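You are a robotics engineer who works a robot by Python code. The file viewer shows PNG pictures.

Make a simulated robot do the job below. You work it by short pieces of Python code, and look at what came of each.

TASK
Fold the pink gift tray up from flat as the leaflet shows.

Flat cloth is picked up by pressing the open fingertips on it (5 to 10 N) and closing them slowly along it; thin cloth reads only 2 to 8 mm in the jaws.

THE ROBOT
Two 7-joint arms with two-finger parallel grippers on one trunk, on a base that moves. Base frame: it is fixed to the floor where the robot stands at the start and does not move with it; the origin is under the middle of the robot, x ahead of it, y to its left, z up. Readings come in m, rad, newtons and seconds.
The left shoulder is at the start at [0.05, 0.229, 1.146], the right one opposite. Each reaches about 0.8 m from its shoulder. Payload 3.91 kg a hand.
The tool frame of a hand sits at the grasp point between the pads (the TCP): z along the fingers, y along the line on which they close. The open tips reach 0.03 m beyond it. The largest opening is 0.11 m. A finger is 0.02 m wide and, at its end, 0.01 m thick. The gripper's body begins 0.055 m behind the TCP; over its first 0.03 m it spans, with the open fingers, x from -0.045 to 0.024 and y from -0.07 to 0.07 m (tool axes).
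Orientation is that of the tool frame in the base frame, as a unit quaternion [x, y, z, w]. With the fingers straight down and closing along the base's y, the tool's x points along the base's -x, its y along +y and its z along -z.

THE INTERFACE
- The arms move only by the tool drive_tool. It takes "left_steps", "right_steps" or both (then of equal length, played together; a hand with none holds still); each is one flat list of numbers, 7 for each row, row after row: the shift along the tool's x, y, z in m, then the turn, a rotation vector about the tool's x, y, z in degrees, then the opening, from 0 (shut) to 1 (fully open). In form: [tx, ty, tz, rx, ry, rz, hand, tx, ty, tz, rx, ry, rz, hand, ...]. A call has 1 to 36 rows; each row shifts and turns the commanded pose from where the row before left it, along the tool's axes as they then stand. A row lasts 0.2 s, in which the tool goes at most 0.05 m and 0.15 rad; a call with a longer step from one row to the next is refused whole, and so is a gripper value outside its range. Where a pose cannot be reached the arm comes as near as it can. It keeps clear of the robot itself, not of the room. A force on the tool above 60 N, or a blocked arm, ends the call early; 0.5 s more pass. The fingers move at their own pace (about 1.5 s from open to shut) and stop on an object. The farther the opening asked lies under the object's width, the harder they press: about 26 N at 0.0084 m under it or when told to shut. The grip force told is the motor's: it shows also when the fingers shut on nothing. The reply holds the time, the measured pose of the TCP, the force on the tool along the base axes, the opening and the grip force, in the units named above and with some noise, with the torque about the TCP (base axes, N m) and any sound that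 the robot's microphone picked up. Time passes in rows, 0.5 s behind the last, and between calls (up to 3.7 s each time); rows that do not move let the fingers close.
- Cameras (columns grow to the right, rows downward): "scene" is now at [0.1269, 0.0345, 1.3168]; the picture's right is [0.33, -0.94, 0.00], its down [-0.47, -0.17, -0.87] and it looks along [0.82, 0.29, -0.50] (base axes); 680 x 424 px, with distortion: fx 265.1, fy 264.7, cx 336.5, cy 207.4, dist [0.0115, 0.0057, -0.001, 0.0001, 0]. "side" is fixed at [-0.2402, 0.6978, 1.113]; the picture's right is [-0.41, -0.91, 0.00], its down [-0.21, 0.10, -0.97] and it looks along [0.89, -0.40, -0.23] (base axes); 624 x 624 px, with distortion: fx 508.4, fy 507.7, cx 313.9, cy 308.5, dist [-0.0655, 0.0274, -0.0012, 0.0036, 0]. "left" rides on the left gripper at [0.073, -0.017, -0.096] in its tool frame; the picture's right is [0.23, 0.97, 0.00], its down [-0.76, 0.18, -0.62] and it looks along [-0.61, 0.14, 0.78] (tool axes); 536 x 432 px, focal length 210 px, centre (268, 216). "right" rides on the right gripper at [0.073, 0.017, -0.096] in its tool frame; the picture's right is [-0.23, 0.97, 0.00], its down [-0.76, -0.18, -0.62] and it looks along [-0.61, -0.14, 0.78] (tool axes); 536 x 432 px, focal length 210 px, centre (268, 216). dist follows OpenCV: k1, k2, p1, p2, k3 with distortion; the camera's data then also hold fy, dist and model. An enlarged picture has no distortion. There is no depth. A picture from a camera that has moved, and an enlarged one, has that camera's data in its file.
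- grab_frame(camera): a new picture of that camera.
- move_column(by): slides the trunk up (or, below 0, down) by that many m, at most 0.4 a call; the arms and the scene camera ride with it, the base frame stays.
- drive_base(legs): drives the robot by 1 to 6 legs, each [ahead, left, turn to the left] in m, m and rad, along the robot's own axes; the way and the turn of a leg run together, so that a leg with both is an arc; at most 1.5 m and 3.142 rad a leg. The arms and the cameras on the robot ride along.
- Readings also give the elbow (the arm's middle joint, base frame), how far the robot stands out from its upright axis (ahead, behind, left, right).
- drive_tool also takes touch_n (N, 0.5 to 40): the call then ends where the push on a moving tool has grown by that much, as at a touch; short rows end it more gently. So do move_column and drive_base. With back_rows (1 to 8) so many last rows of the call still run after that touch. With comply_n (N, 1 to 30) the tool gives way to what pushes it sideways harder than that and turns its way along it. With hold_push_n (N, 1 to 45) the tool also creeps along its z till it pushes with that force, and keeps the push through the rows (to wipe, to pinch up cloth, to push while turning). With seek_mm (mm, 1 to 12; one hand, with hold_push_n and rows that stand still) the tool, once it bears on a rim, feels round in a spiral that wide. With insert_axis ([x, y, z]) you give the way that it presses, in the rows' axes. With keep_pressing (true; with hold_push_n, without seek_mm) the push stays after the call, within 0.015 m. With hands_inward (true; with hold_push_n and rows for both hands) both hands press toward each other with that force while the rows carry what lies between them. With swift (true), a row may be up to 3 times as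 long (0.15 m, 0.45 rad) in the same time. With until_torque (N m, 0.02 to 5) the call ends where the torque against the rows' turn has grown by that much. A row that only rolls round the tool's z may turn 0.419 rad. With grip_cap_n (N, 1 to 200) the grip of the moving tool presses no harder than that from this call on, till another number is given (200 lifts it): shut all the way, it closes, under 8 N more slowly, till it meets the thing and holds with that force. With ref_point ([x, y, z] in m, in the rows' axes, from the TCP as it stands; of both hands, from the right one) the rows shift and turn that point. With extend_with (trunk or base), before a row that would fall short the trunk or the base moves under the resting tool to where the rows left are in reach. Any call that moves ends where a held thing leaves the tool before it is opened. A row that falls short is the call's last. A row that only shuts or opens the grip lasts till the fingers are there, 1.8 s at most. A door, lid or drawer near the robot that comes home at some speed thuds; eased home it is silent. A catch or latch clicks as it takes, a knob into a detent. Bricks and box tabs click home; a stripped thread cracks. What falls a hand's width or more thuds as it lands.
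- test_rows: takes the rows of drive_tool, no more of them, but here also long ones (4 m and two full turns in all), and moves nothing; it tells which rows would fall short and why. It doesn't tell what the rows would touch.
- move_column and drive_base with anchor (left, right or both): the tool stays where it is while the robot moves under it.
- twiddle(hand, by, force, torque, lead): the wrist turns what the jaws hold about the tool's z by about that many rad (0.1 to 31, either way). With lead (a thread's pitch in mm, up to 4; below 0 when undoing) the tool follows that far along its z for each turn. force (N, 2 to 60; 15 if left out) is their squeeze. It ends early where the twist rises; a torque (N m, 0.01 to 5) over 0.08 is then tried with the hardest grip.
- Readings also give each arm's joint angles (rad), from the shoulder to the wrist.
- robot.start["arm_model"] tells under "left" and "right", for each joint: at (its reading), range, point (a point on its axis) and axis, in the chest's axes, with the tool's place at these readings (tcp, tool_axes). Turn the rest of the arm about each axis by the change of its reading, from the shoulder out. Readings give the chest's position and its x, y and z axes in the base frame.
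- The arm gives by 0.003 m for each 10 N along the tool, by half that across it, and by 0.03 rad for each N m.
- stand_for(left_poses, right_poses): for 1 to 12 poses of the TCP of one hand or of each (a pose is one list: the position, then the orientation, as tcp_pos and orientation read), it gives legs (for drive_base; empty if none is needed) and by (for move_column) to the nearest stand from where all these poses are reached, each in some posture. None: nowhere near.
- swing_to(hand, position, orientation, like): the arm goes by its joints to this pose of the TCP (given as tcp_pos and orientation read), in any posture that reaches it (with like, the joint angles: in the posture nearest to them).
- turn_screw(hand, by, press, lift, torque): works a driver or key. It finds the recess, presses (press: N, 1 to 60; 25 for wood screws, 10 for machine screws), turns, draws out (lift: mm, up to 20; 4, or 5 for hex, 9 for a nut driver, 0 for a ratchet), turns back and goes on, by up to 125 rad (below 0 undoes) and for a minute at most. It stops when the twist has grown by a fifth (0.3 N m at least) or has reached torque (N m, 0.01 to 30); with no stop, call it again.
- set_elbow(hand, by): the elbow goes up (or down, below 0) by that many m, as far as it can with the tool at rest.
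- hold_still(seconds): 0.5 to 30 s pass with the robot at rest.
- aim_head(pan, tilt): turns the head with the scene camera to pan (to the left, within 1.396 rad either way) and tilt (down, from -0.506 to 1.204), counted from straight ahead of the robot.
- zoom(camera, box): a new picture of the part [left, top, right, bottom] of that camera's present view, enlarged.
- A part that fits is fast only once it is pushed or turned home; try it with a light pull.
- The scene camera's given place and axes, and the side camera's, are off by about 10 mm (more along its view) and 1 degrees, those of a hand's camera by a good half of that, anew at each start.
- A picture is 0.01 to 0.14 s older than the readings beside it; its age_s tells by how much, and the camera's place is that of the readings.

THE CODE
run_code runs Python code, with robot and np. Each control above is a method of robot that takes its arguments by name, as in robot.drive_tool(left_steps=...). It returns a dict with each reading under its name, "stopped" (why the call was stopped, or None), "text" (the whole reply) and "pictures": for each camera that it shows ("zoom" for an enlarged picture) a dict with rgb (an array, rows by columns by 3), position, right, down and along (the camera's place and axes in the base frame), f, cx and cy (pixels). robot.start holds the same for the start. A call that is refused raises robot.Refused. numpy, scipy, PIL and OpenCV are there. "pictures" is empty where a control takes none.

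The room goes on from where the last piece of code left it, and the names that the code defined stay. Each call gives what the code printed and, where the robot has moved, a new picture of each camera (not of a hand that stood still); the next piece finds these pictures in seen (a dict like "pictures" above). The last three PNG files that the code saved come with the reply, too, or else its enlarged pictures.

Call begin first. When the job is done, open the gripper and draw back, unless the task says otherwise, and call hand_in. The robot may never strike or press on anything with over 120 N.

Request:
begin()

```text
The code runs in /workdir/runs/start0.
t: 0.0
left_tcp_pos: [0.4363, 0.3647, 1.0568]
left_orientation: [0.001, 1.0, 0.0, 0.0]
left_contact_force: [0.1, -0.2, 0.3]
left_ft_torque: [0.02, 0.02, -0.01]
left_grip_width: 0.1099
left_grasp_force: 0.0
left_joint angles: [1.332, 1.119, -0.935, 1.754, 1.539, -2.0, 0.595]
left_elbow: [0.1984, 0.5024, 1.1228]
right_tcp_pos: [0.4374, -0.0757, 1.0666]
right_orientation: [0.0, 1.0, 0.0, 0.0]
right_contact_force: [0.4, -0.3, -0.1]
right_ft_torque: [0.01, 0.01, -0.01]
right_grip_width: 0.1101
right_grasp_force: 0.0
right_joint angles: [1.602, 0.436, -1.262, 1.707, -1.496, 1.887, -1.855]
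right_elbow: [0.3387, -0.3421, 1.162]
trunk travel left (down, up): [-0.366, 0.137]
robot x, y, heading: [-0.0003, -0.0009, -0.0]
stands out: [0.483, 0.295, 0.57, 0.408]
chest position: [0.0009, 0.0001, 1.1461]
chest axes: [[1.0, 0.0, 0.0], [0.0, 1.0, 0.0], [0.0, 0.0, 1.0]]
head pan, tilt: [0.34, 0.524]
at 0 s; pictures: scene, right, left, side
```

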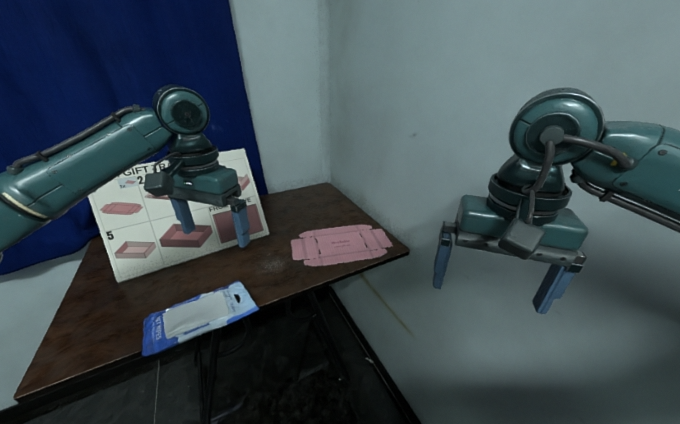

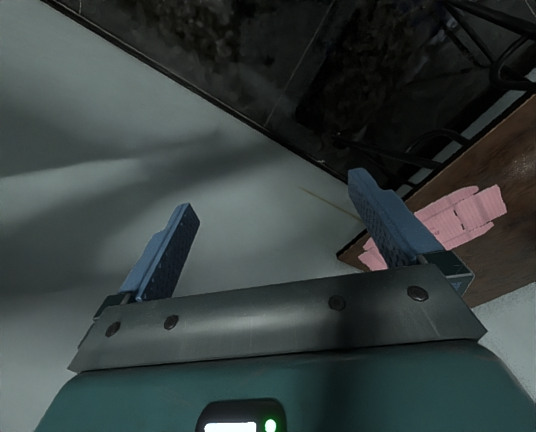

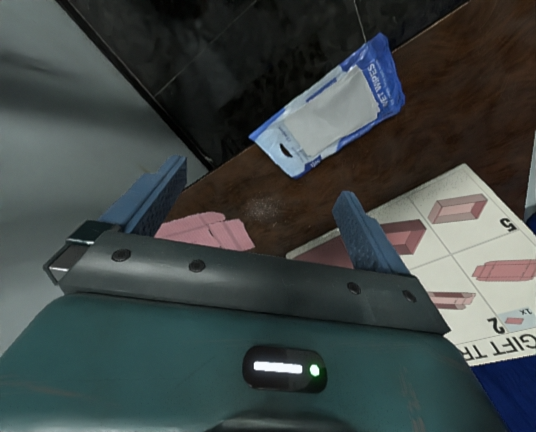

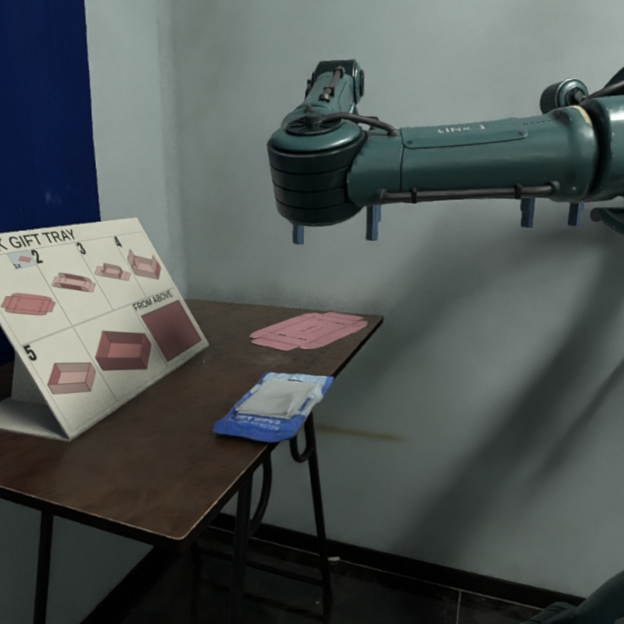

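```python
from PIL import Image
import cv2, json
print(robot.start.keys())
for k,v in robot.start['pictures'].items():
    print(k,{a:(b if a!='rgb' else b.shape) for a,b in v.items()})
print(robot.start['arm_model'])
r=robot.zoom(camera='side',box=[0,210,220,440])
r=robot.zoom(camera='scene',box=[280,205,410,285])
```

```text
dict_keys(['stopped', 'text', 't', 'left_tcp_pos', 'left_orientation', 'left_contact_force', 'left_ft_torque', 'left_grip_width', 'left_grasp_force', 'left_joint angles', 'left_elbow', 'right_tcp_pos', 'right_orientation', 'right_contact_force', 'right_ft_torque', 'right_grip_width', 'right_grasp_force', 'right_joint angles', 'right_elbow', 'trunk travel left (down, up)', 'robot x, y, heading', 'stands out', 'chest position', 'chest axes', 'head pan, tilt', 'pictures', 'arm_model'])
scene {'position': array([0.1269, 0.0345, 1.3168]), 'right': array([ 0.3335, -0.9428,  0.    ]), 'down': array([-0.4712, -0.1667, -0.8662]), 'along': array([ 0.8166,  0.2889, -0.4998]), 'f': 265.1, 'cx': 336.5, 'cy': 207.4, 'fy': 264.7, 'dist': array([ 0.0115,  0.0057, -0.001 ,  0.0001,  0.    ]), 'model': 'radial', 'age_s': 0.134, 'rgb': (424, 680, 3)}
right {'position': array([ 0.3656, -0.0587,  1.1629]), 'right': array([0.2276, 0.9737, 0.0014]), 'down': array([ 0.7612, -0.1789,  0.6234]), 'along': array([ 0.6072, -0.1407, -0.782 ]), 'f': 209.9, 'cx': 268.0, 'cy': 216.0, 'age_s': 0.129, 'rgb': (432, 536, 3)}
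left {'position': array([0.3615, 0.3482, 1.1522]), 'right': array([-2.280e-01,  9.736e-01, -5.000e-04]), 'down': array([0.7613, 0.1786, 0.6233]), 'along': array([ 0.607 ,  0.1416, -0.782 ]), 'f': 209.9, 'cx': 268.0, 'cy': 216.0, 'age_s': 0.132, 'rgb': (432, 536, 3)}
side {'position': array([-0.2402,  0.6978,  1.113 ]), 'right': array([-0.4091, -0.9125,  0.    ]), 'down': array([-0.2125,  0.0953, -0.9725]), 'along': array([ 0.8874, -0.3978, -0.2329]), 'f': 508.4, 'cx': 313.9, 'cy': 308.5, 'fy': 507.7, 'dist': array([-0.0655,  0.0274, -0.0012,  0.0036,  0.    ]), 'model': 'radial', 'age_s': 0.125, 'rgb': (624, 624, 3)}
{'left': {'at': [1.33081, 1.11963, -0.93585, 1.75458, 1.5399, -1.9998, 0.59533], 'range': [[-1.15192, 2.96706], [-0.40143, 2.56563], [-2.56563, 2.56563], [0.03491, 2.51327], [-2.86234, 2.86234], [-2.00713, 2.00713], [-3.00197, 3.00197]], 'point': [[0.05, 0.1646, 0.0], [0.05, 0.229, 0.0], [0.0894, 0.3127, -0.0096], [0.1982, 0.501, -0.0241], [0.2819, 0.4684, 0.0153], [0.4356, 0.3645, 0.1002], [0.4356, 0.3645, 0.0452]], 'axis': [[0.0, -1.0, 0.0], [0.2377, 0.0, 0.9713], [-0.4236, -0.8999, 0.1036], [0.3271, -0.2586, -0.9089], [-0.7531, 0.5096, -0.416], [-0.5605, -0.8282, 0.0001], [0.0001, 0.0, 1.0]], 'slides': [False, False, False, False, False, False, False], 'tcp': [0.4355, 0.3645, -0.0898], 'tool_axes': [[-1.0, -0.0005, 0.0001], [-0.0005, 1.0, 0.0], [-0.0001, 0.0, -1.0]]}, 'right': {'at': [1.60256, 0.43651, -1.26117, 1.70693, -1.49505, 1.88635, -1.85459], 'range': [[-1.15192, 2.96706], [-0.40143, 2.56563], [-2.56563, 2.56563], [0.03491, 2.51327], [-2.86234, 2.86234], [-2.00713, 2.00713], [-3.00197, 3.00197]], 'point': [[0.05, -0.1646, 0.0], [0.05, -0.229, 0.0], [0.1342, -0.2683, 0.0027], [0.3386, -0.3428, 0.0153], [0.3832, -0.2613, 0.0465], [0.4375, -0.0751, 0.1099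], [0.4375, -0.0751, 0.0549]], 'axis': [[0.0, -1.0, 0.0], [0.0318, 0.0, -0.9995], [0.9057, -0.4228, 0.0288], [-0.1591, -0.2762, 0.9478], [0.2663, 0.9125, 0.3106], [-0.96, 0.2801, 0.0003], [-0.0002, 0.0004, -1.0]], 'slides': [False, False, False, False, False, False, False], 'tcp': [0.4375, -0.075, -0.0801], 'tool_axes': [[-1.0, 0.0001, 0.0002], [0.0001, 1.0, 0.0004], [-0.0002, 0.0004, -1.0]]}}
at 0 s; pictures: 002_zoom.png, 003_zoom.png
```

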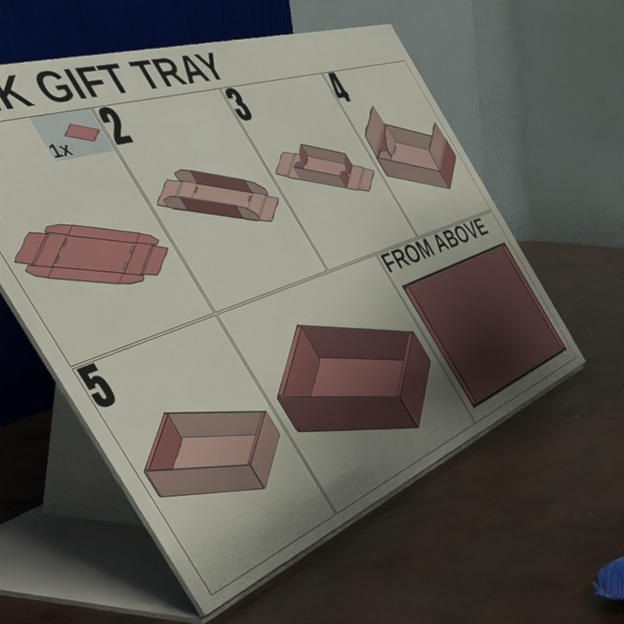

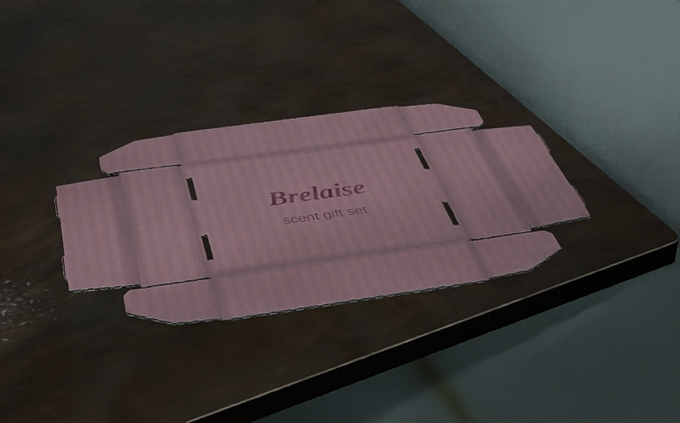

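```python
r=robot.zoom(camera='side',box=[0,240,105,345])
r=robot.zoom(camera='side',box=[70,225,175,330])
r=robot.zoom(camera='side',box=[30,300,170,440])
```

```text
at 0 s; pictures: 004_zoom.png, 005_zoom.png, 006_zoom.png
```

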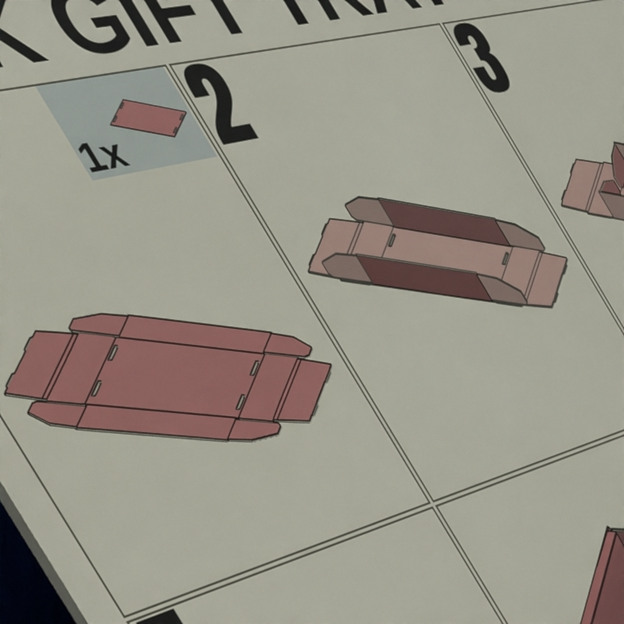

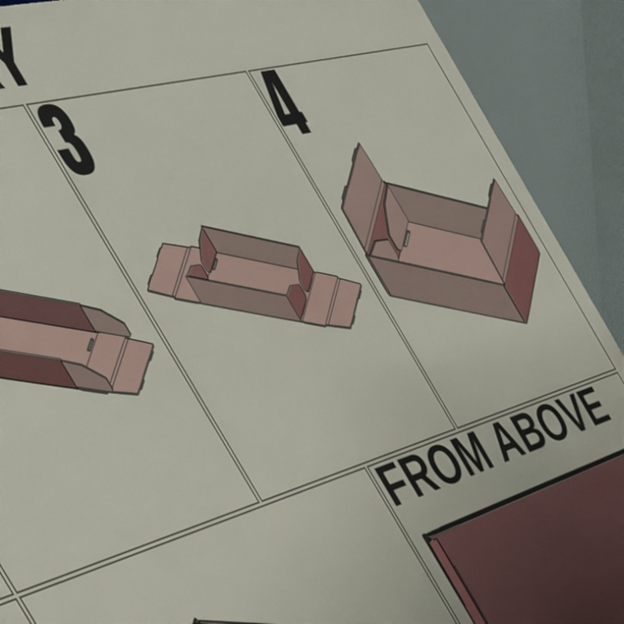

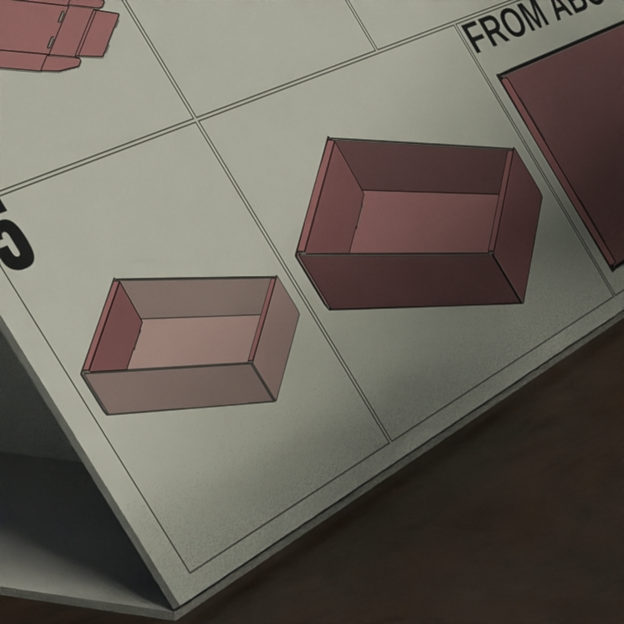

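```python
from scipy.spatial.transform import Rotation as Rot
np.set_printoptions(precision=4,suppress=True,linewidth=160)
def ray(p,u,v):
    fy=p.get('fy',p['f'])
    K=np.array([[p['f'],0,p['cx']],[0,fy,p['cy']],[0,0,1]])
    d=p.get('dist',None)
    if d is not None:
        x,y=cv2.undistortPoints(np.array([[[u,v]]],float),K,np.array(d,float))[0,0]
    else:
        x,y=(u-p['cx'])/p['f'],(v-p['cy'])/fy
    r=x*np.array(p['right'])+y*np.array(p['down'])+np.array(p['along'])
    return np.array(p['position']),r/np.linalg.norm(r)
def onz(p,u,v,z):
    o,r=ray(p,u,v); return o+r*(z-o[2])/r[2]
def proj(p,X):
    X=np.atleast_2d(X)-np.array(p['position'])
    c=np.stack([X@p['right'],X@p['down'],X@p['along']],1)
    K=np.array([[p['f'],0,p['cx']],[0,p.get('fy',p['f']),p['cy']],[0,0,1]])
    d=p.get('dist',None)
    return cv2.projectPoints(c,np.zeros(3),np.zeros(3),K,np.zeros(5) if d is None else np.array(d,float))[0][:,0]
def tri(*obs):
    A=np.zeros((3,3));b=np.zeros(3);rs=[]
    for p,u,v in obs:
        o,r=ray(p,u,v);M=np.eye(3)-np.outer(r,r);A+=M;b+=M@o;rs.append((o,M))
    X=np.linalg.solve(A,b)
    return X,[round(float(np.linalg.norm(M@(X-o))),4) for o,M in rs]
S=robot.start['pictures']
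print(tri((S['scene'],409,250),(S['side'],383,317)))
print(tri((S['scene'],15,397),(S['side'],180,541)))
z1=robot.zoom(camera='side',box=[240,260,390,410])['pictures']['zoom']
z2=robot.zoom(camera='scene',box=[280,205,410,285])['pictures']['zoom']
print({a:b for a,b in z1.items() if a!='rgb'})
```

```text
(array([0.8064, 0.039 , 0.7966]), [0.0017, 0.0017])
(array([0.1768, 0.6468, 0.7914]), [0.0022, 0.0022])
{'position': array([-0.2402,  0.6978,  1.113 ]), 'right': array([-0.4091, -0.9125,  0.    ]), 'down': array([-0.2125,  0.0953, -0.9725]), 'along': array([ 0.8874, -0.3978, -0.2329]), 'f': 2102.8, 'cx': 308.1, 'cy': 201.1, 'age_s': 0.125}
at 0 s; pictures: 007_zoom.png, 008_zoom.png
```

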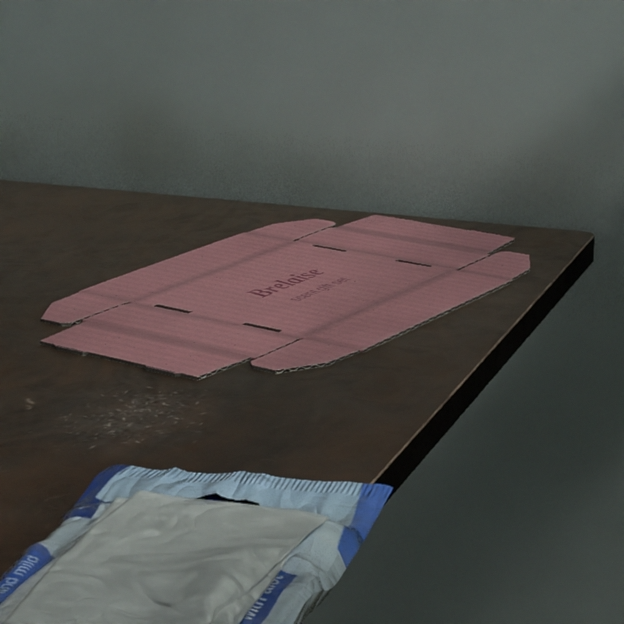

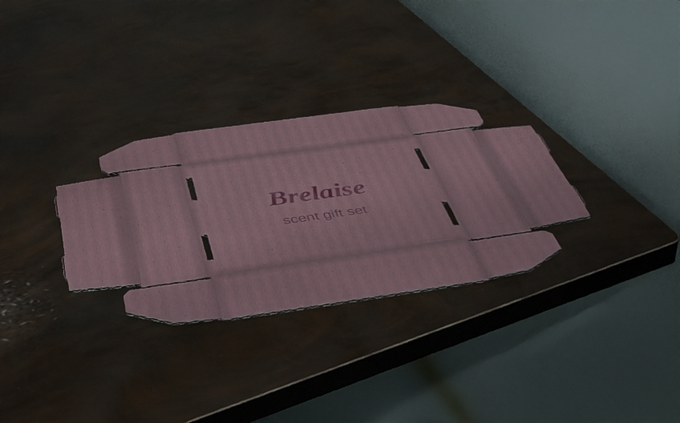

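```python
for a,b in [((192,188),(173,309)),((208,247),(262,327)),((422,158),(331,248)),((450,213),(414,263))]:
    print(tri((z2,*a),(z1,*b)))
def topdown(p,z,c,ex,ey,w,h,res):
    # ex: image right, ey: image up
    xs=(np.arange(int(w/res))-w/res/2)*res; ys=-(np.arange(int(h/res))-h/res/2)*res
    X,Y=np.meshgrid(xs,ys)
    P=np.array([c[0],c[1],z])+X[...,None]*np.array([ex[0],ex[1],0])+Y[...,None]*np.array([ey[0],ey[1],0])
    Q=P.reshape(-1,3)-np.array(p['position'])
    x=Q@p['right'];y=Q@p['down'];zz=Q@p['along']
    x=x/zz;y=y/zz
    d=p.get('dist',None)
    if d is not None:
        r2=x*x+y*y;k=1+d[0]*r2+d[1]*r2*r2+d[4]*r2**3
        x,y=x*k+2*d[2]*x*y+d[3]*(r2+2*x*x),y*k+d[2]*(r2+2*y*y)+2*d[3]*x*y
    u=(x*p['f']+p['cx']).reshape(X.shape).astype(np.float32);v=(y*p.get('fy',p['f'])+p['cy']).reshape(X.shape).astype(np.float32)
    u[(zz<0.01).reshape(X.shape)]=-10
    return cv2.remap(np.ascontiguousarray(p['rgb']),u,v,cv2.INTER_CUBIC)
im=topdown(S['scene'],0.795,(0.5,0.3),(0,-1),(1,0),1.6,1.6,0.002)
Image.fromarray(im).save('top.png')
im=topdown(z2,0.797,(0.73,0.22),(0,-1),(1,0),0.5,0.5,0.0005)
Image.fromarray(im).save('top2.png')
```

```text
(array([0.7571, 0.3264, 0.7976]), [0.0034, 0.0034])
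(array([0.7089, 0.2957, 0.7971]), [0.0036, 0.0036])
(array([0.8327, 0.2   , 0.7991]), [0.0033, 0.0033])
(array([0.7851, 0.1699, 0.7984]), [0.0034, 0.0034])
at 0 s; pictures: top.png, top2.png
```

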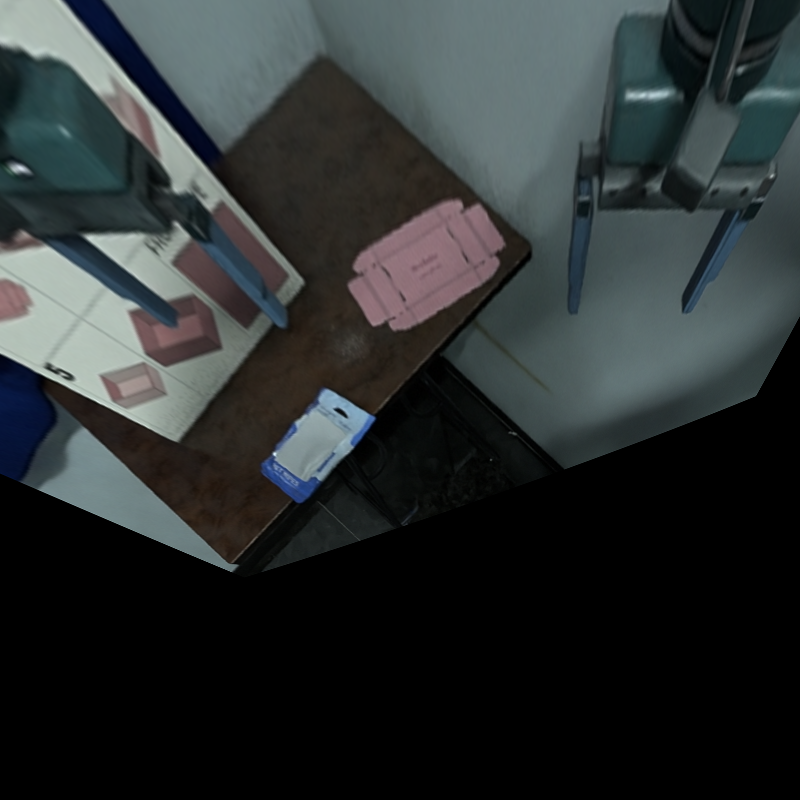

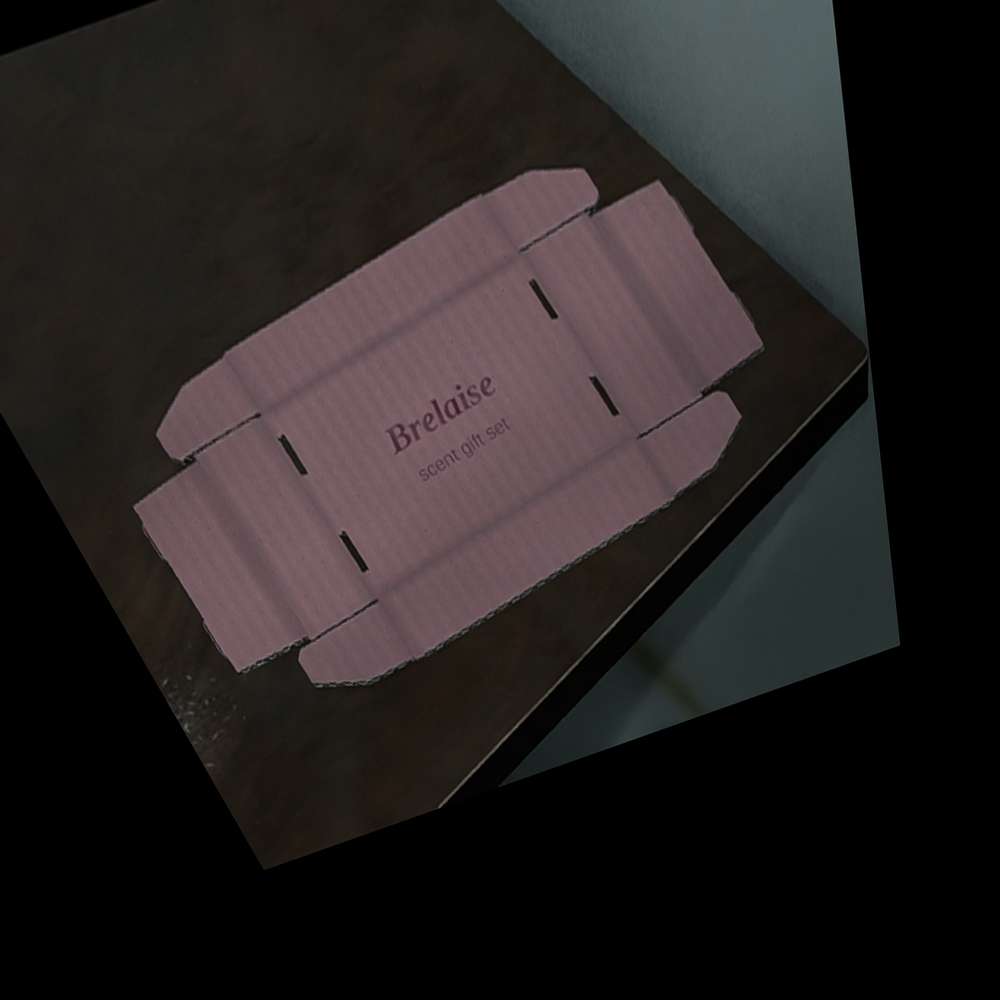

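```python
r=robot.aim_head(pan=-0.5,tilt=1.0)
pa=robot.grab_frame(camera='scene')['pictures']['scene']
Image.fromarray(pa['rgb']).save('a.png')
r=robot.aim_head(pan=0.7,tilt=1.1)
pb=robot.grab_frame(camera='scene')['pictures']['scene']
Image.fromarray(pb['rgb']).save('b.png')
ia=topdown(pa,0.0,(0.4,0),(0,-1),(1,0),3,3,0.005)
ib=topdown(pb,0.0,(0.4,0),(0,-1),(1,0),3,3,0.005)
Image.fromarray(np.clip(np.hstack([ia,ib]).astype(float)*2,0,255).astype(np.uint8)).save('top.png')
print(r['text'])
```

```text
t: 3.4
left_tcp_pos: [0.4364, 0.3646, 1.0568]
left_orientation: [0.001, 1.0, 0.0, 0.0]
left_contact_force: [-0.6, 0.1, -0.1]
left_ft_torque: [-0.01, 0.0, -0.01]
left_grip_width: 0.1099
left_grasp_force: 0.0
left_joint angles: [1.332, 1.119, -0.935, 1.754, 1.539, -2.0, 0.595]
left_elbow: [0.1984, 0.5024, 1.1228]
right_tcp_pos: [0.4374, -0.0757, 1.0666]
right_orientation: [0.0, 1.0, 0.0, 0.0]
right_contact_force: [-0.6, -0.2, 1.5]
right_ft_torque: [0.0, 0.0, -0.04]
right_grip_width: 0.1101
right_grasp_force: 0.0
right_joint angles: [1.602, 0.436, -1.262, 1.707, -1.496, 1.887, -1.855]
right_elbow: [0.3387, -0.3421, 1.162]
trunk travel left (down, up): [-0.366, 0.137]
robot x, y, heading: [-0.0003, -0.0009, -0.0]
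stands out: [0.483, 0.295, 0.57, 0.408]
chest position: [0.0009, 0.0001, 1.1461]
chest axes: [[1.0, 0.0, 0.0], [0.0, 1.0, 0.0], [0.0, 0.0, 1.0]]
head pan, tilt: [0.7, 1.098]
at 3 s; pictures: scene, side, a.png, b.png, top.png
```

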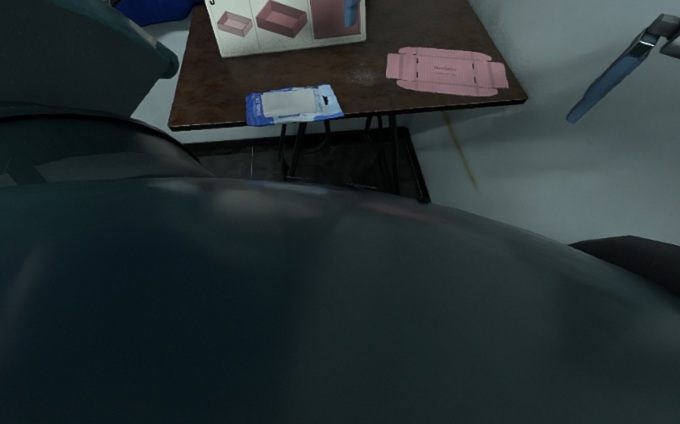

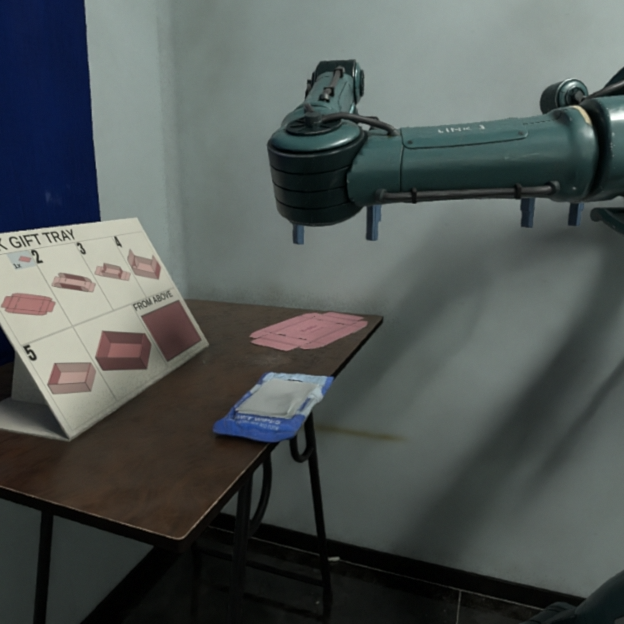

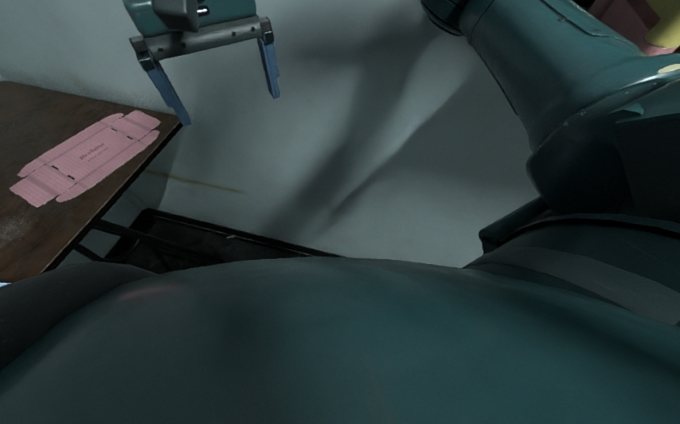

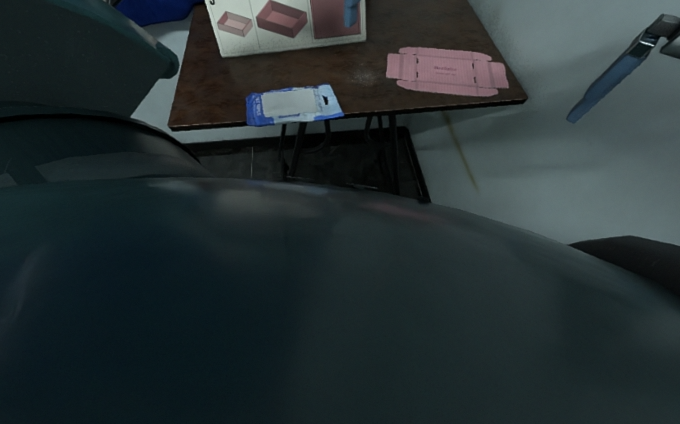

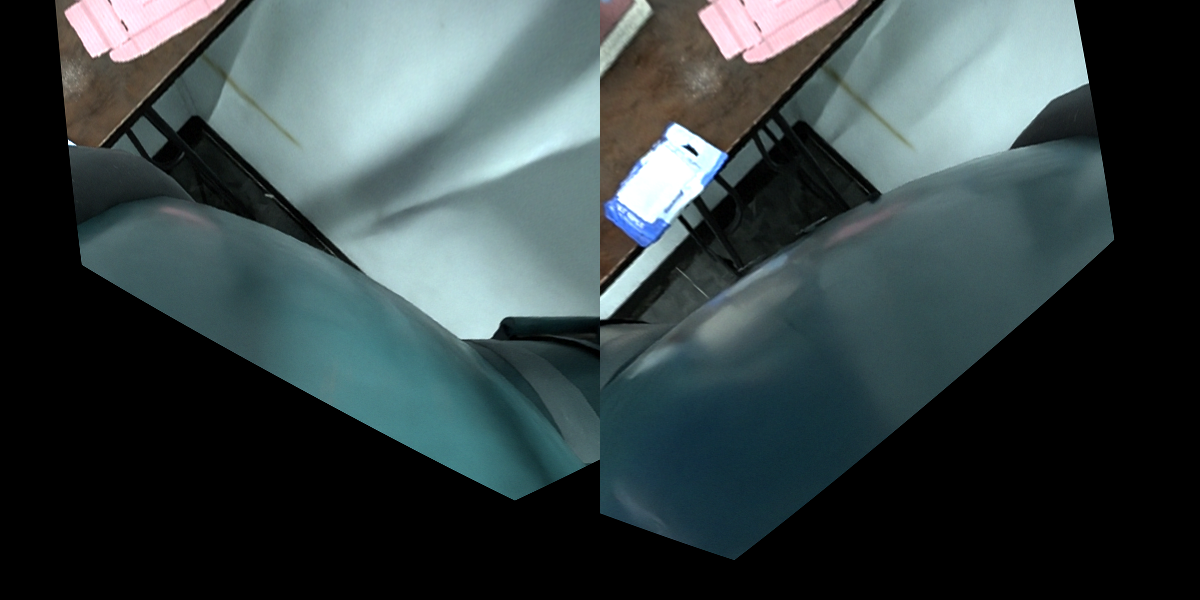

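```python
eS=np.array([0.718,-0.696,0]);eS/=np.linalg.norm(eS); eD=np.array([-eS[1],eS[0],0])
def sd(X): return np.array([X@eS,X@eD,X[2]])
X,e=tri((S['scene'],412,334),(S['side'],405,439),(pa,243,191),(pb,478,190)); print('stain',sd(X),e)
for uv in [(150,222),(300,259)]: print('skirt',sd(onz(pa,*uv,0)))
for uv in [(300,570),(460,612)]: print('skirt side',sd(onz(S['side'],*uv,0)))
for n,uv in [('leaflet R',(270,234)),('leaflet L',(118,283)),('table BR',(330,182)),('table FR',(409,250)),('table FL',(15,397)),('wipes',(259,307)),('wipes',(239,281)),('wipes',(143,355))]: print(n,sd(onz(S['scene'],*uv,0.796)))
X,e=tri((S['scene'],244,148),(S['side'],136,218)); print('leaflet top R',sd(X),e)
print('leg foot',sd(onz(S['side'],328,612,0)), sd(onz(pb,288,180,0)))
print('sidecam',sd(S['side']['position']))
for h in ['left','right']:
    print(h,sd(np.array(robot.start[h+'_tcp_pos'])),sd(np.array(robot.start[h+'_elbow'])))
```

```text
stain [0.5651 0.5223 0.4695] [0.0044, 0.0016, 0.0115, 0.0082]
skirt [0.5173 1.2173 0.    ]
skirt [0.5333 0.3547 0.    ]
skirt side [0.5243 0.8093 0.    ]
skirt side [0.5231 0.3449 0.    ]
leaflet R [0.1899 0.8606 0.796 ]
leaflet L [-0.218   0.8202  0.796 ]
table BR [0.5478 1.15   0.796 ]
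table FR [0.5513 0.5875 0.796 ]
table FL [-0.3189  0.5804  0.796 ]
wipes [0.0926 0.5785 0.796 ]
wipes [0.0634 0.6863 0.796 ]
wipes [-0.1371  0.5657  0.796 ]
leaflet top R [0.174  1.0121 1.0528] [0.0028, 0.0028]
leg foot [0.4032 0.6808 0.    ] [-0.1623  0.9354  0.    ]
sidecam [-0.6582  0.3339  1.113 ]
left [0.0594 0.5655 1.0568] [-0.2072  0.4988  1.1228]
right [0.3668 0.2501 1.0666] [ 0.4813 -0.0099  1.162 ]
at 3 s; pictures: none, as the robot has not moved
```

```python
ST=dict(robot.start)
def upd(r):
    for k,v in r.items():
        if k not in('pictures',): ST[k]=v
    return r
upd(r)
TW=np.stack([eS,eD,[0,0,1]],1)   # table frame -> base
def W(p): return TW@np.array(p,float)
def pose(h):
    return TW.T@np.array(ST[h+'_tcp_pos']), TW.T@Rot.from_quat(ST[h+'_orientation']).as_matrix()
AM=robot.start['arm_model']
def fk(h,q):
    m=AM[h];R=np.eye(3);t=np.zeros(3);pts=[];axs=[]
    for i in range(7):
        p=np.array(m['point'][i]);a=np.array(m['axis'][i]);a=a/np.linalg.norm(a)
        pts.append(R@p+t);axs.append(R@a)
        Ri=Rot.from_rotvec(a*(q[i]-m['at'][i])).as_matrix()
        t=t+R@(p-Ri@p);R=R@Ri
    C=np.array(ST['chest axes']).T;c=np.array(ST['chest position'])
    f=lambda p:TW.T@(C@p+c)
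    return f(R@np.array(m['tcp'])+t),TW.T@C@R@np.array(m['tool_axes']).T,np.array([f(p) for p in pts]),np.array([TW.T@C@a for a in axs])
def show(hs=('left','right')):
    for h in hs:
        p,R=pose(h)
        print(h,'p',p,'z',R[:,2].round(3),'y',R[:,1].round(3),'F',(TW.T@np.array(ST[h+'_contact_force'])).round(1),'w',ST[h+'_grip_width'],'gf',ST[h+'_grasp_force'],'elb',sd(np.array(ST[h+'_elbow'])).round(3),'q',np.array(ST[h+'_joint angles']).round(2))
    print('t',ST['t'],'stopped',ST.get('stopped'))
print(fk('left',ST['left_joint angles'])[:3]); show()
r=upd(robot.move_column(by=0.05))
tgt=W([-0.01,0.22,0]); hd=np.radians(45.9-30)
r=upd(robot.drive_base(legs=[[0,0,hd],[tgt[0]*np.cos(hd)+tgt[1]*np.sin(hd),-tgt[0]*np.sin(hd)+tgt[1]*np.cos(hd),0]]))
print(r['text'])
r=upd(robot.aim_head(pan=0.1,tilt=0.7))
show()
```

```text
(array([0.0598, 0.5658, 1.057 ]), array([[-0.7176, -0.6964,  0.0014],
       [-0.6964,  0.7176,  0.0015],
       [-0.002 ,  0.0001, -1.    ]]), array([[-0.0781,  0.1537,  1.1461],
       [-0.1229,  0.1999,  1.1461],
       [-0.1528,  0.2875,  1.1365],
       [-0.2056,  0.4984,  1.1222],
       [-0.1229,  0.5333,  1.1617],
       [ 0.0596,  0.5656,  1.247 ],
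       [ 0.0597,  0.5657,  1.192 ]]))
left p [0.0596 0.5655 1.0568] z [ 0.  0. -1.] y [-0.695  0.719  0.   ] F [-0.5 -0.3 -0.1] w 0.1099 gf 0.0 elb [-0.207  0.499  1.123] q [ 1.33  1.12 -0.94  1.75  1.54 -2.    0.6 ]
right p [0.3668 0.2501 1.0666] z [ 0.  0. -1.] y [-0.696  0.718  0.   ] F [-0.3 -0.6  1.5] w 0.1101 gf 0.0 elb [ 0.481 -0.01   1.162] q [ 1.6   0.44 -1.26  1.71 -1.5   1.89 -1.86]
t 3.4 stopped None
t: 7.5
left_tcp_pos: [0.4624, 0.6392, 1.1074]
left_orientation: [-0.144, 0.99, 0.0, -0.001]
left_contact_force: [-0.2, -0.4, 0.1]
left_ft_torque: [-0.01, 0.0, 0.0]
left_grip_width: 0.1099
left_grasp_force: 0.0
left_joint angles: [1.339, 1.119, -0.939, 1.752, 1.543, -2.004, 0.595]
left_elbow: [0.1952, 0.7027, 1.1699]
right_tcp_pos: [0.5888, 0.2177, 1.1152]
right_orientation: [-0.143, 0.99, 0.0, 0.001]
right_contact_force: [-0.9, -0.2, 0.3]
right_ft_torque: [0.0, 0.02, 0.01]
right_grip_width: 0.1101
right_grasp_force: 0.2
right_joint angles: [1.607, 0.436, -1.262, 1.705, -1.491, 1.887, -1.855]
right_elbow: [0.5663, -0.0696, 1.2087]
trunk travel left (down, up): [-0.415, 0.088]
robot x, y, heading: [0.1485, 0.1657, 0.288]
stands out: [0.483, 0.295, 0.57, 0.408]
chest position: [0.147, 0.165, 1.1941]
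chest axes: [[0.959, 0.2834, -0.0003], [-0.2834, 0.959, -0.0002], [0.0002, 0.0002, 1.0]]
head pan, tilt: [0.7, 1.098]
left p [-0.1131  0.7812  1.1076] z [-0.001 -0.002 -1.   ] y [-0.872  0.49   0.   ] F [-0.4 -0.8  1. ] w 0.1099 gf 0.2 elb [-0.349  0.64   1.17 ] q [ 1.34  1.12 -0.94  1.75  1.54 -2.    0.6 ]
right p [0.2713 0.5664 1.1153] z [ 0.001  0.002 -1.   ] y [-0.871  0.492 -0.   ] F [-0.1 -0.4  0.1] w 0.1101 gf 0.0 elb [0.451 0.349 1.213] q [ 1.61  0.44 -1.26  1.7  -1.49  1.89 -1.86]
t 8.9 stopped None
at 9 s; pictures: scene, right, left, side
```

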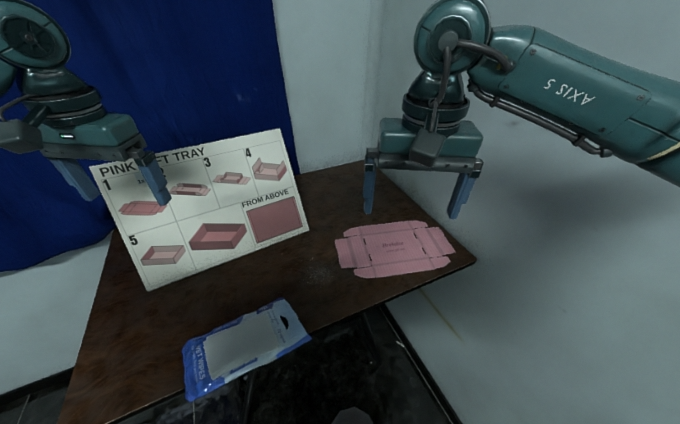

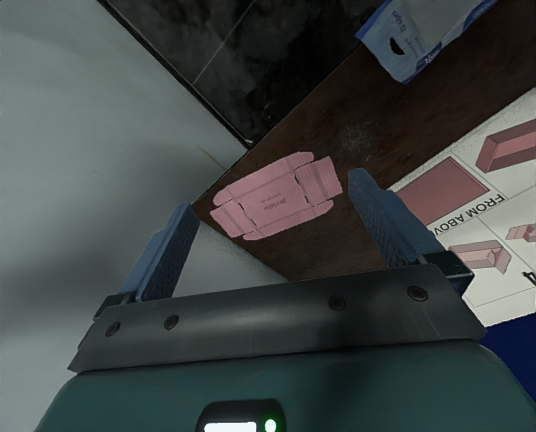

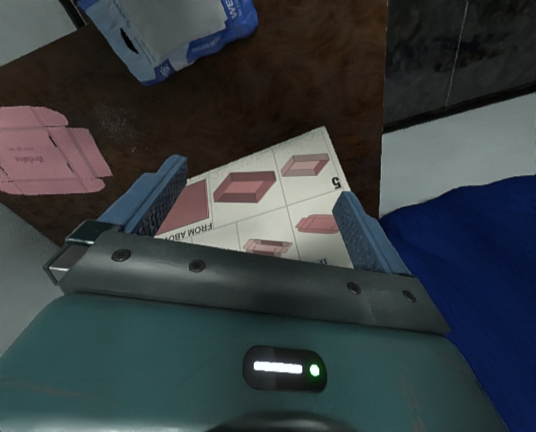

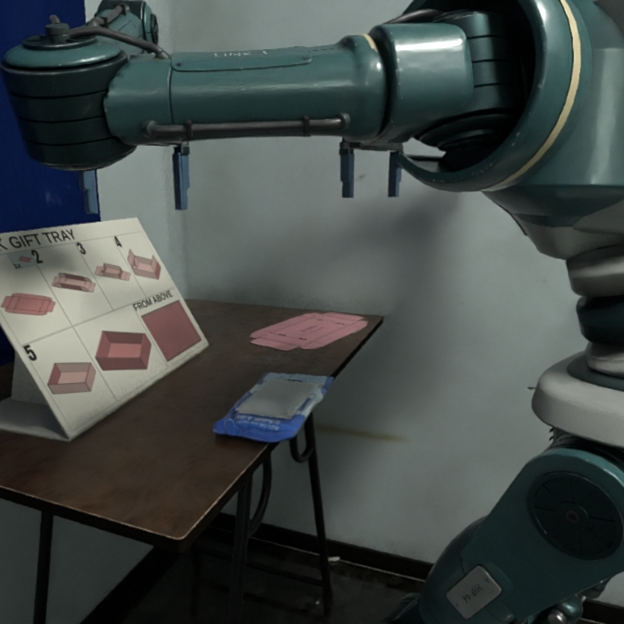

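```python
r=robot.zoom(camera='scene',box=[85,120,320,295])
r=robot.zoom(camera='scene',box=[325,205,465,292])
r=robot.zoom(camera='right',box=[200,140,350,260])
```

```text
at 9 s; pictures: 018_zoom.png, 019_zoom.png, 020_zoom.png
```

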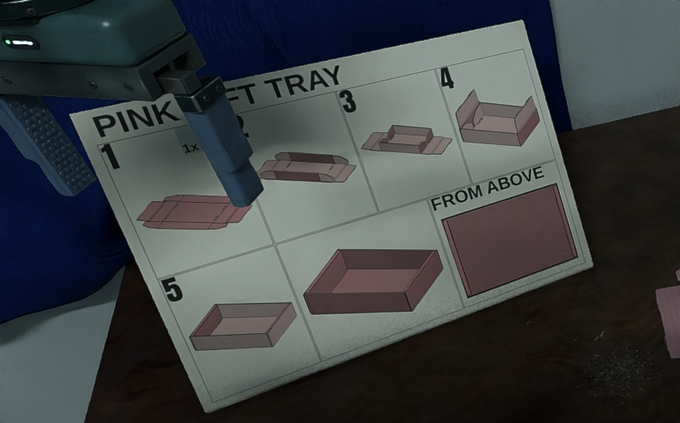

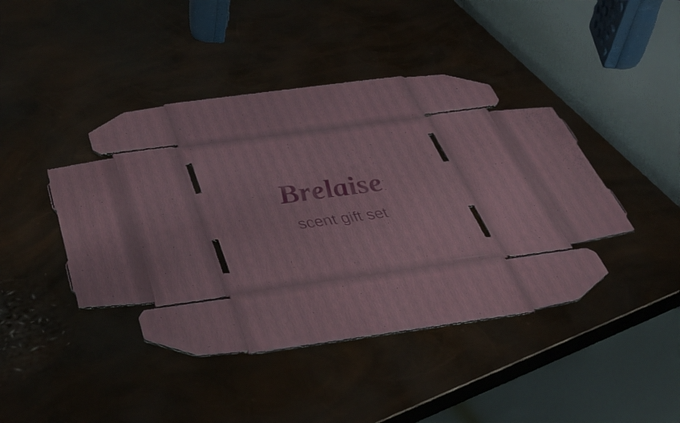

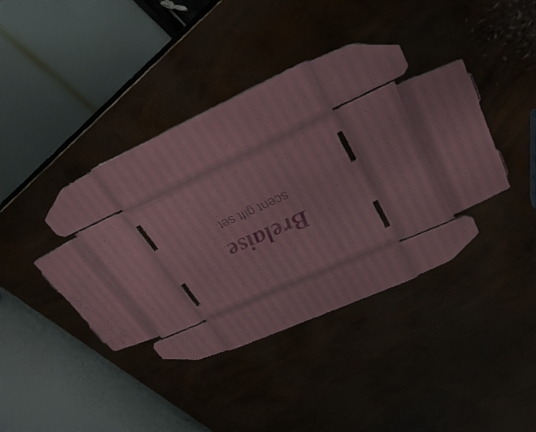

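```python
CMD={h:pose(h) for h in('left','right')}
GR={'left':1.0,'right':1.0}
def sync(h): CMD[h]=pose(h)
def Rz(a): return Rot.from_euler('z',a,degrees=True).as_matrix()
def Rax(ax,a): 
    ax=np.array(ax,float); return Rot.from_rotvec(ax/np.linalg.norm(ax)*np.radians(a)).as_matrix()
def Rdown(yaw):
    # fingers down; yaw = direction (deg, table frame, from +s) in which tool x (camera side) points
    x=np.array([np.cos(np.radians(yaw)),np.sin(np.radians(yaw)),0]);z=np.array([0,0,-1.]);return np.stack([x,np.cross(z,x),z],1)
def mkrows(start,wps,g0,step=0.03,astep=0.12):
    p0,R0=start;rows=[];g=g0
    for wp in wps:
        p1=np.array(wp[0],float) if wp[0] is not None else p0;R1=wp[1] if len(wp)>1 and wp[1] is not None else R0
        g1=wp[2] if len(wp)>2 and wp[2] is not None else g
        rv=Rot.from_matrix(R0.T@R1).as_rotvec()
        n=max(1,int(np.ceil(np.linalg.norm(p1-p0)/step-1e-6)),int(np.ceil(np.linalg.norm(rv)/astep-1e-6)))
        if len(wp)>3: n=max(n,wp[3])
        R=R0
        for i in range(n):
            rows.append(list(R.T@((p1-p0)/n))+list(np.degrees(rv/n))+[g1])
            R=R@Rot.from_rotvec(rv/n).as_matrix()
        p0,R0,g=p1,R1,g1
    return rows,(p0,R0),g
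def flat(rows): return [float(x) for r in rows for x in r]
def snd(r):
    for l in r['text'].split('\n'):
        if any(w in l.lower() for w in('sound','click','thud','short','stopp','heard','crack','micro','touch')): print('  >>',l)
def path(h,wps,step=0.03,astep=0.12,keep=False,test=False,**kw):
    if not keep: sync(h)
    rows,end,g=mkrows(CMD[h],wps,GR[h],step,astep)
    if test:
        r=robot.test_rows(**{h+'_steps':flat(rows)});print(r['text']);return r
    for i in range(0,len(rows),36):
        r=upd(robot.drive_tool(**{h+'_steps':flat(rows[i:i+36])},**kw));snd(r)
        GR[h]=rows[min(i+35,len(rows)-1)][6]
        if r['stopped']:
            print('STOP',r['stopped']);sync(h);return r
    CMD[h]=end
    return r
def go(h,p,R=None,g=None,**kw): return path(h,[(p,R,g)],**kw)
def grip(h,g,**kw):
    r=upd(robot.drive_tool(**{h+'_steps':[0,0,0,0,0,0,float(g)]},**kw));GR[h]=g;snd(r);return r
def force(h): return TW.T@np.array(ST[h+'_contact_force'])
def ik(h,p,R,q0,it=60):
    lo,hi=np.array(AM[h]['range']).T;q=np.array(q0,float)
    for k in range(it):
        pp,RR,pts,axs=fk(h,q)
        e=np.r_[p-pp,0.3*Rot.from_matrix(R@RR.T).as_rotvec()]
        if np.linalg.norm(e)<2e-4:break
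        J=np.vstack([np.cross(axs,pp-pts).T,0.3*axs.T])
        dq=J.T@np.linalg.solve(J@J.T+1e-4*np.eye(6),e)
        dq*=min(1,0.4/np.abs(dq).max())
        q=np.clip(q+dq,lo+0.03,hi-0.03)
    return q,np.linalg.norm(e)
def iks(h,p,R,n=30):
    lo,hi=np.array(AM[h]['range']).T;out=[];rng=np.random.default_rng(0)
    for i in range(n):
        q,e=ik(h,np.array(p,float),R,ST[h+'_joint angles'] if i==0 else rng.uniform(lo,hi))
        if e<1e-3: out.append((q,fk(h,q)[2][3],np.minimum(q-lo,hi-q).min()))
    return out
# table-frame versions of pictures
def tp(p):
    q=dict(p)
    for k in('position','right','down','along'): q[k]=TW.T@np.array(p[k])
    return q
def grab(c): return tp(robot.grab_frame(camera=c)['pictures'][c])
def zoomat(c,X,size):
    p=grab(c);u,v=proj(p,np.array(X,float))[0];hh,ww=p['rgb'].shape[:2]
    dist=np.linalg.norm(np.array(X)-p['position']);w=max(size/dist*p['f'],ww/6);h_=w*hh/ww
    l=np.clip(u-w/2,0,max(0,ww-w));t=np.clip(v-h_/2,0,max(0,hh-h_))
    return tp(robot.zoom(camera=c,box=[int(l),int(t),int(min(ww,l+w)),int(min(hh,t+h_))])['pictures']['zoom'])
def bright(im,g=0.7): return (255*np.clip(im/255.*1.15,0,1)**g).astype(np.uint8)
def save(im,n): Image.fromarray(np.ascontiguousarray(im)).save(n)
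print(pose('right')[1])
go('right',[0.33,0.68,0.98],Rdown(-115),test=True)
for q,e,m in iks('right',[0.33,0.68,0.98],Rdown(-115),12): print(q.round(2),e.round(3),round(m,2))
```

```text
[[-0.4917 -0.8708  0.0012]
 [-0.8708  0.4917  0.0016]
 [-0.002  -0.0003 -1.    ]]
every row is in reach
[ 1.43  0.23 -1.39  1.1  -1.76  1.63 -2.37] [0.41  0.39  1.155] 0.37
[ 1.15  0.09 -0.82  1.1  -2.32  1.92 -2.52] [0.369 0.396 1.079] 0.08
[ 1.42  0.23 -1.39  1.1  -1.77  1.64 -2.37] [0.41  0.39  1.153] 0.37
at 9 s; pictures: scene, side
```

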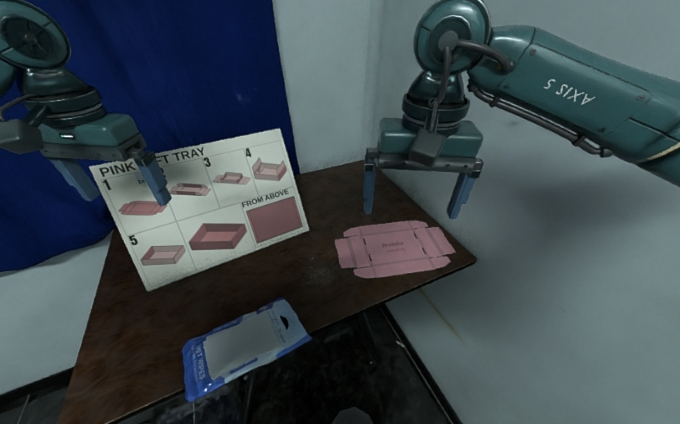

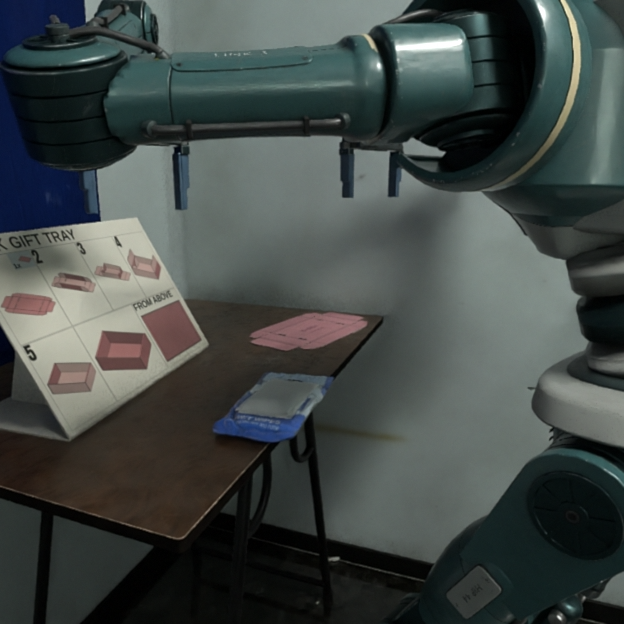

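```python
go('right',[0.33,0.68,0.98],Rdown(-115));show(['right'])
h1=grab('right')
go('right',[0.37,0.72,0.93],Rdown(-105));show(['right'])
h2=grab('right')
hz=zoomat('right',[0.382,0.712,0.798],0.42)
im=topdown(hz,0.798,(0.382,0.712),(np.cos(np.radians(-14)),np.sin(np.radians(-14))),(np.sin(np.radians(14)),np.cos(np.radians(14))),0.36,0.24,0.0003)
save(bright(im),'top.png')
im=topdown(h1,0.798,(0.382,0.712),(np.cos(np.radians(-14)),np.sin(np.radians(-14))),(np.sin(np.radians(14)),np.cos(np.radians(14))),0.36,0.24,0.0003)
save(bright(im),'top2.png')
```

```text
right p [0.3299 0.6797 0.9821] z [-0.002 -0.006 -1.   ] y [-0.905  0.425 -0.001] F [ 0.3 -0.1 -0.4] w 0.1101 gf 0.0 elb [0.408 0.395 1.176] q [ 1.51  0.24 -1.54  1.09 -1.63  1.57 -2.36]
t 10.8 stopped None
right p [0.3689 0.7188 0.9281] z [-0.001  0.005 -1.   ] y [-0.968  0.252  0.003] F [-0.6  0.3 -0.8] w 0.1101 gf 0.1 elb [0.366 0.42  1.149] q [ 1.44  0.07 -1.56  0.65 -1.65  1.46 -2.82]
t 12.0 stopped None
at 12 s; pictures: scene, right, side, top.png, top2.png
```

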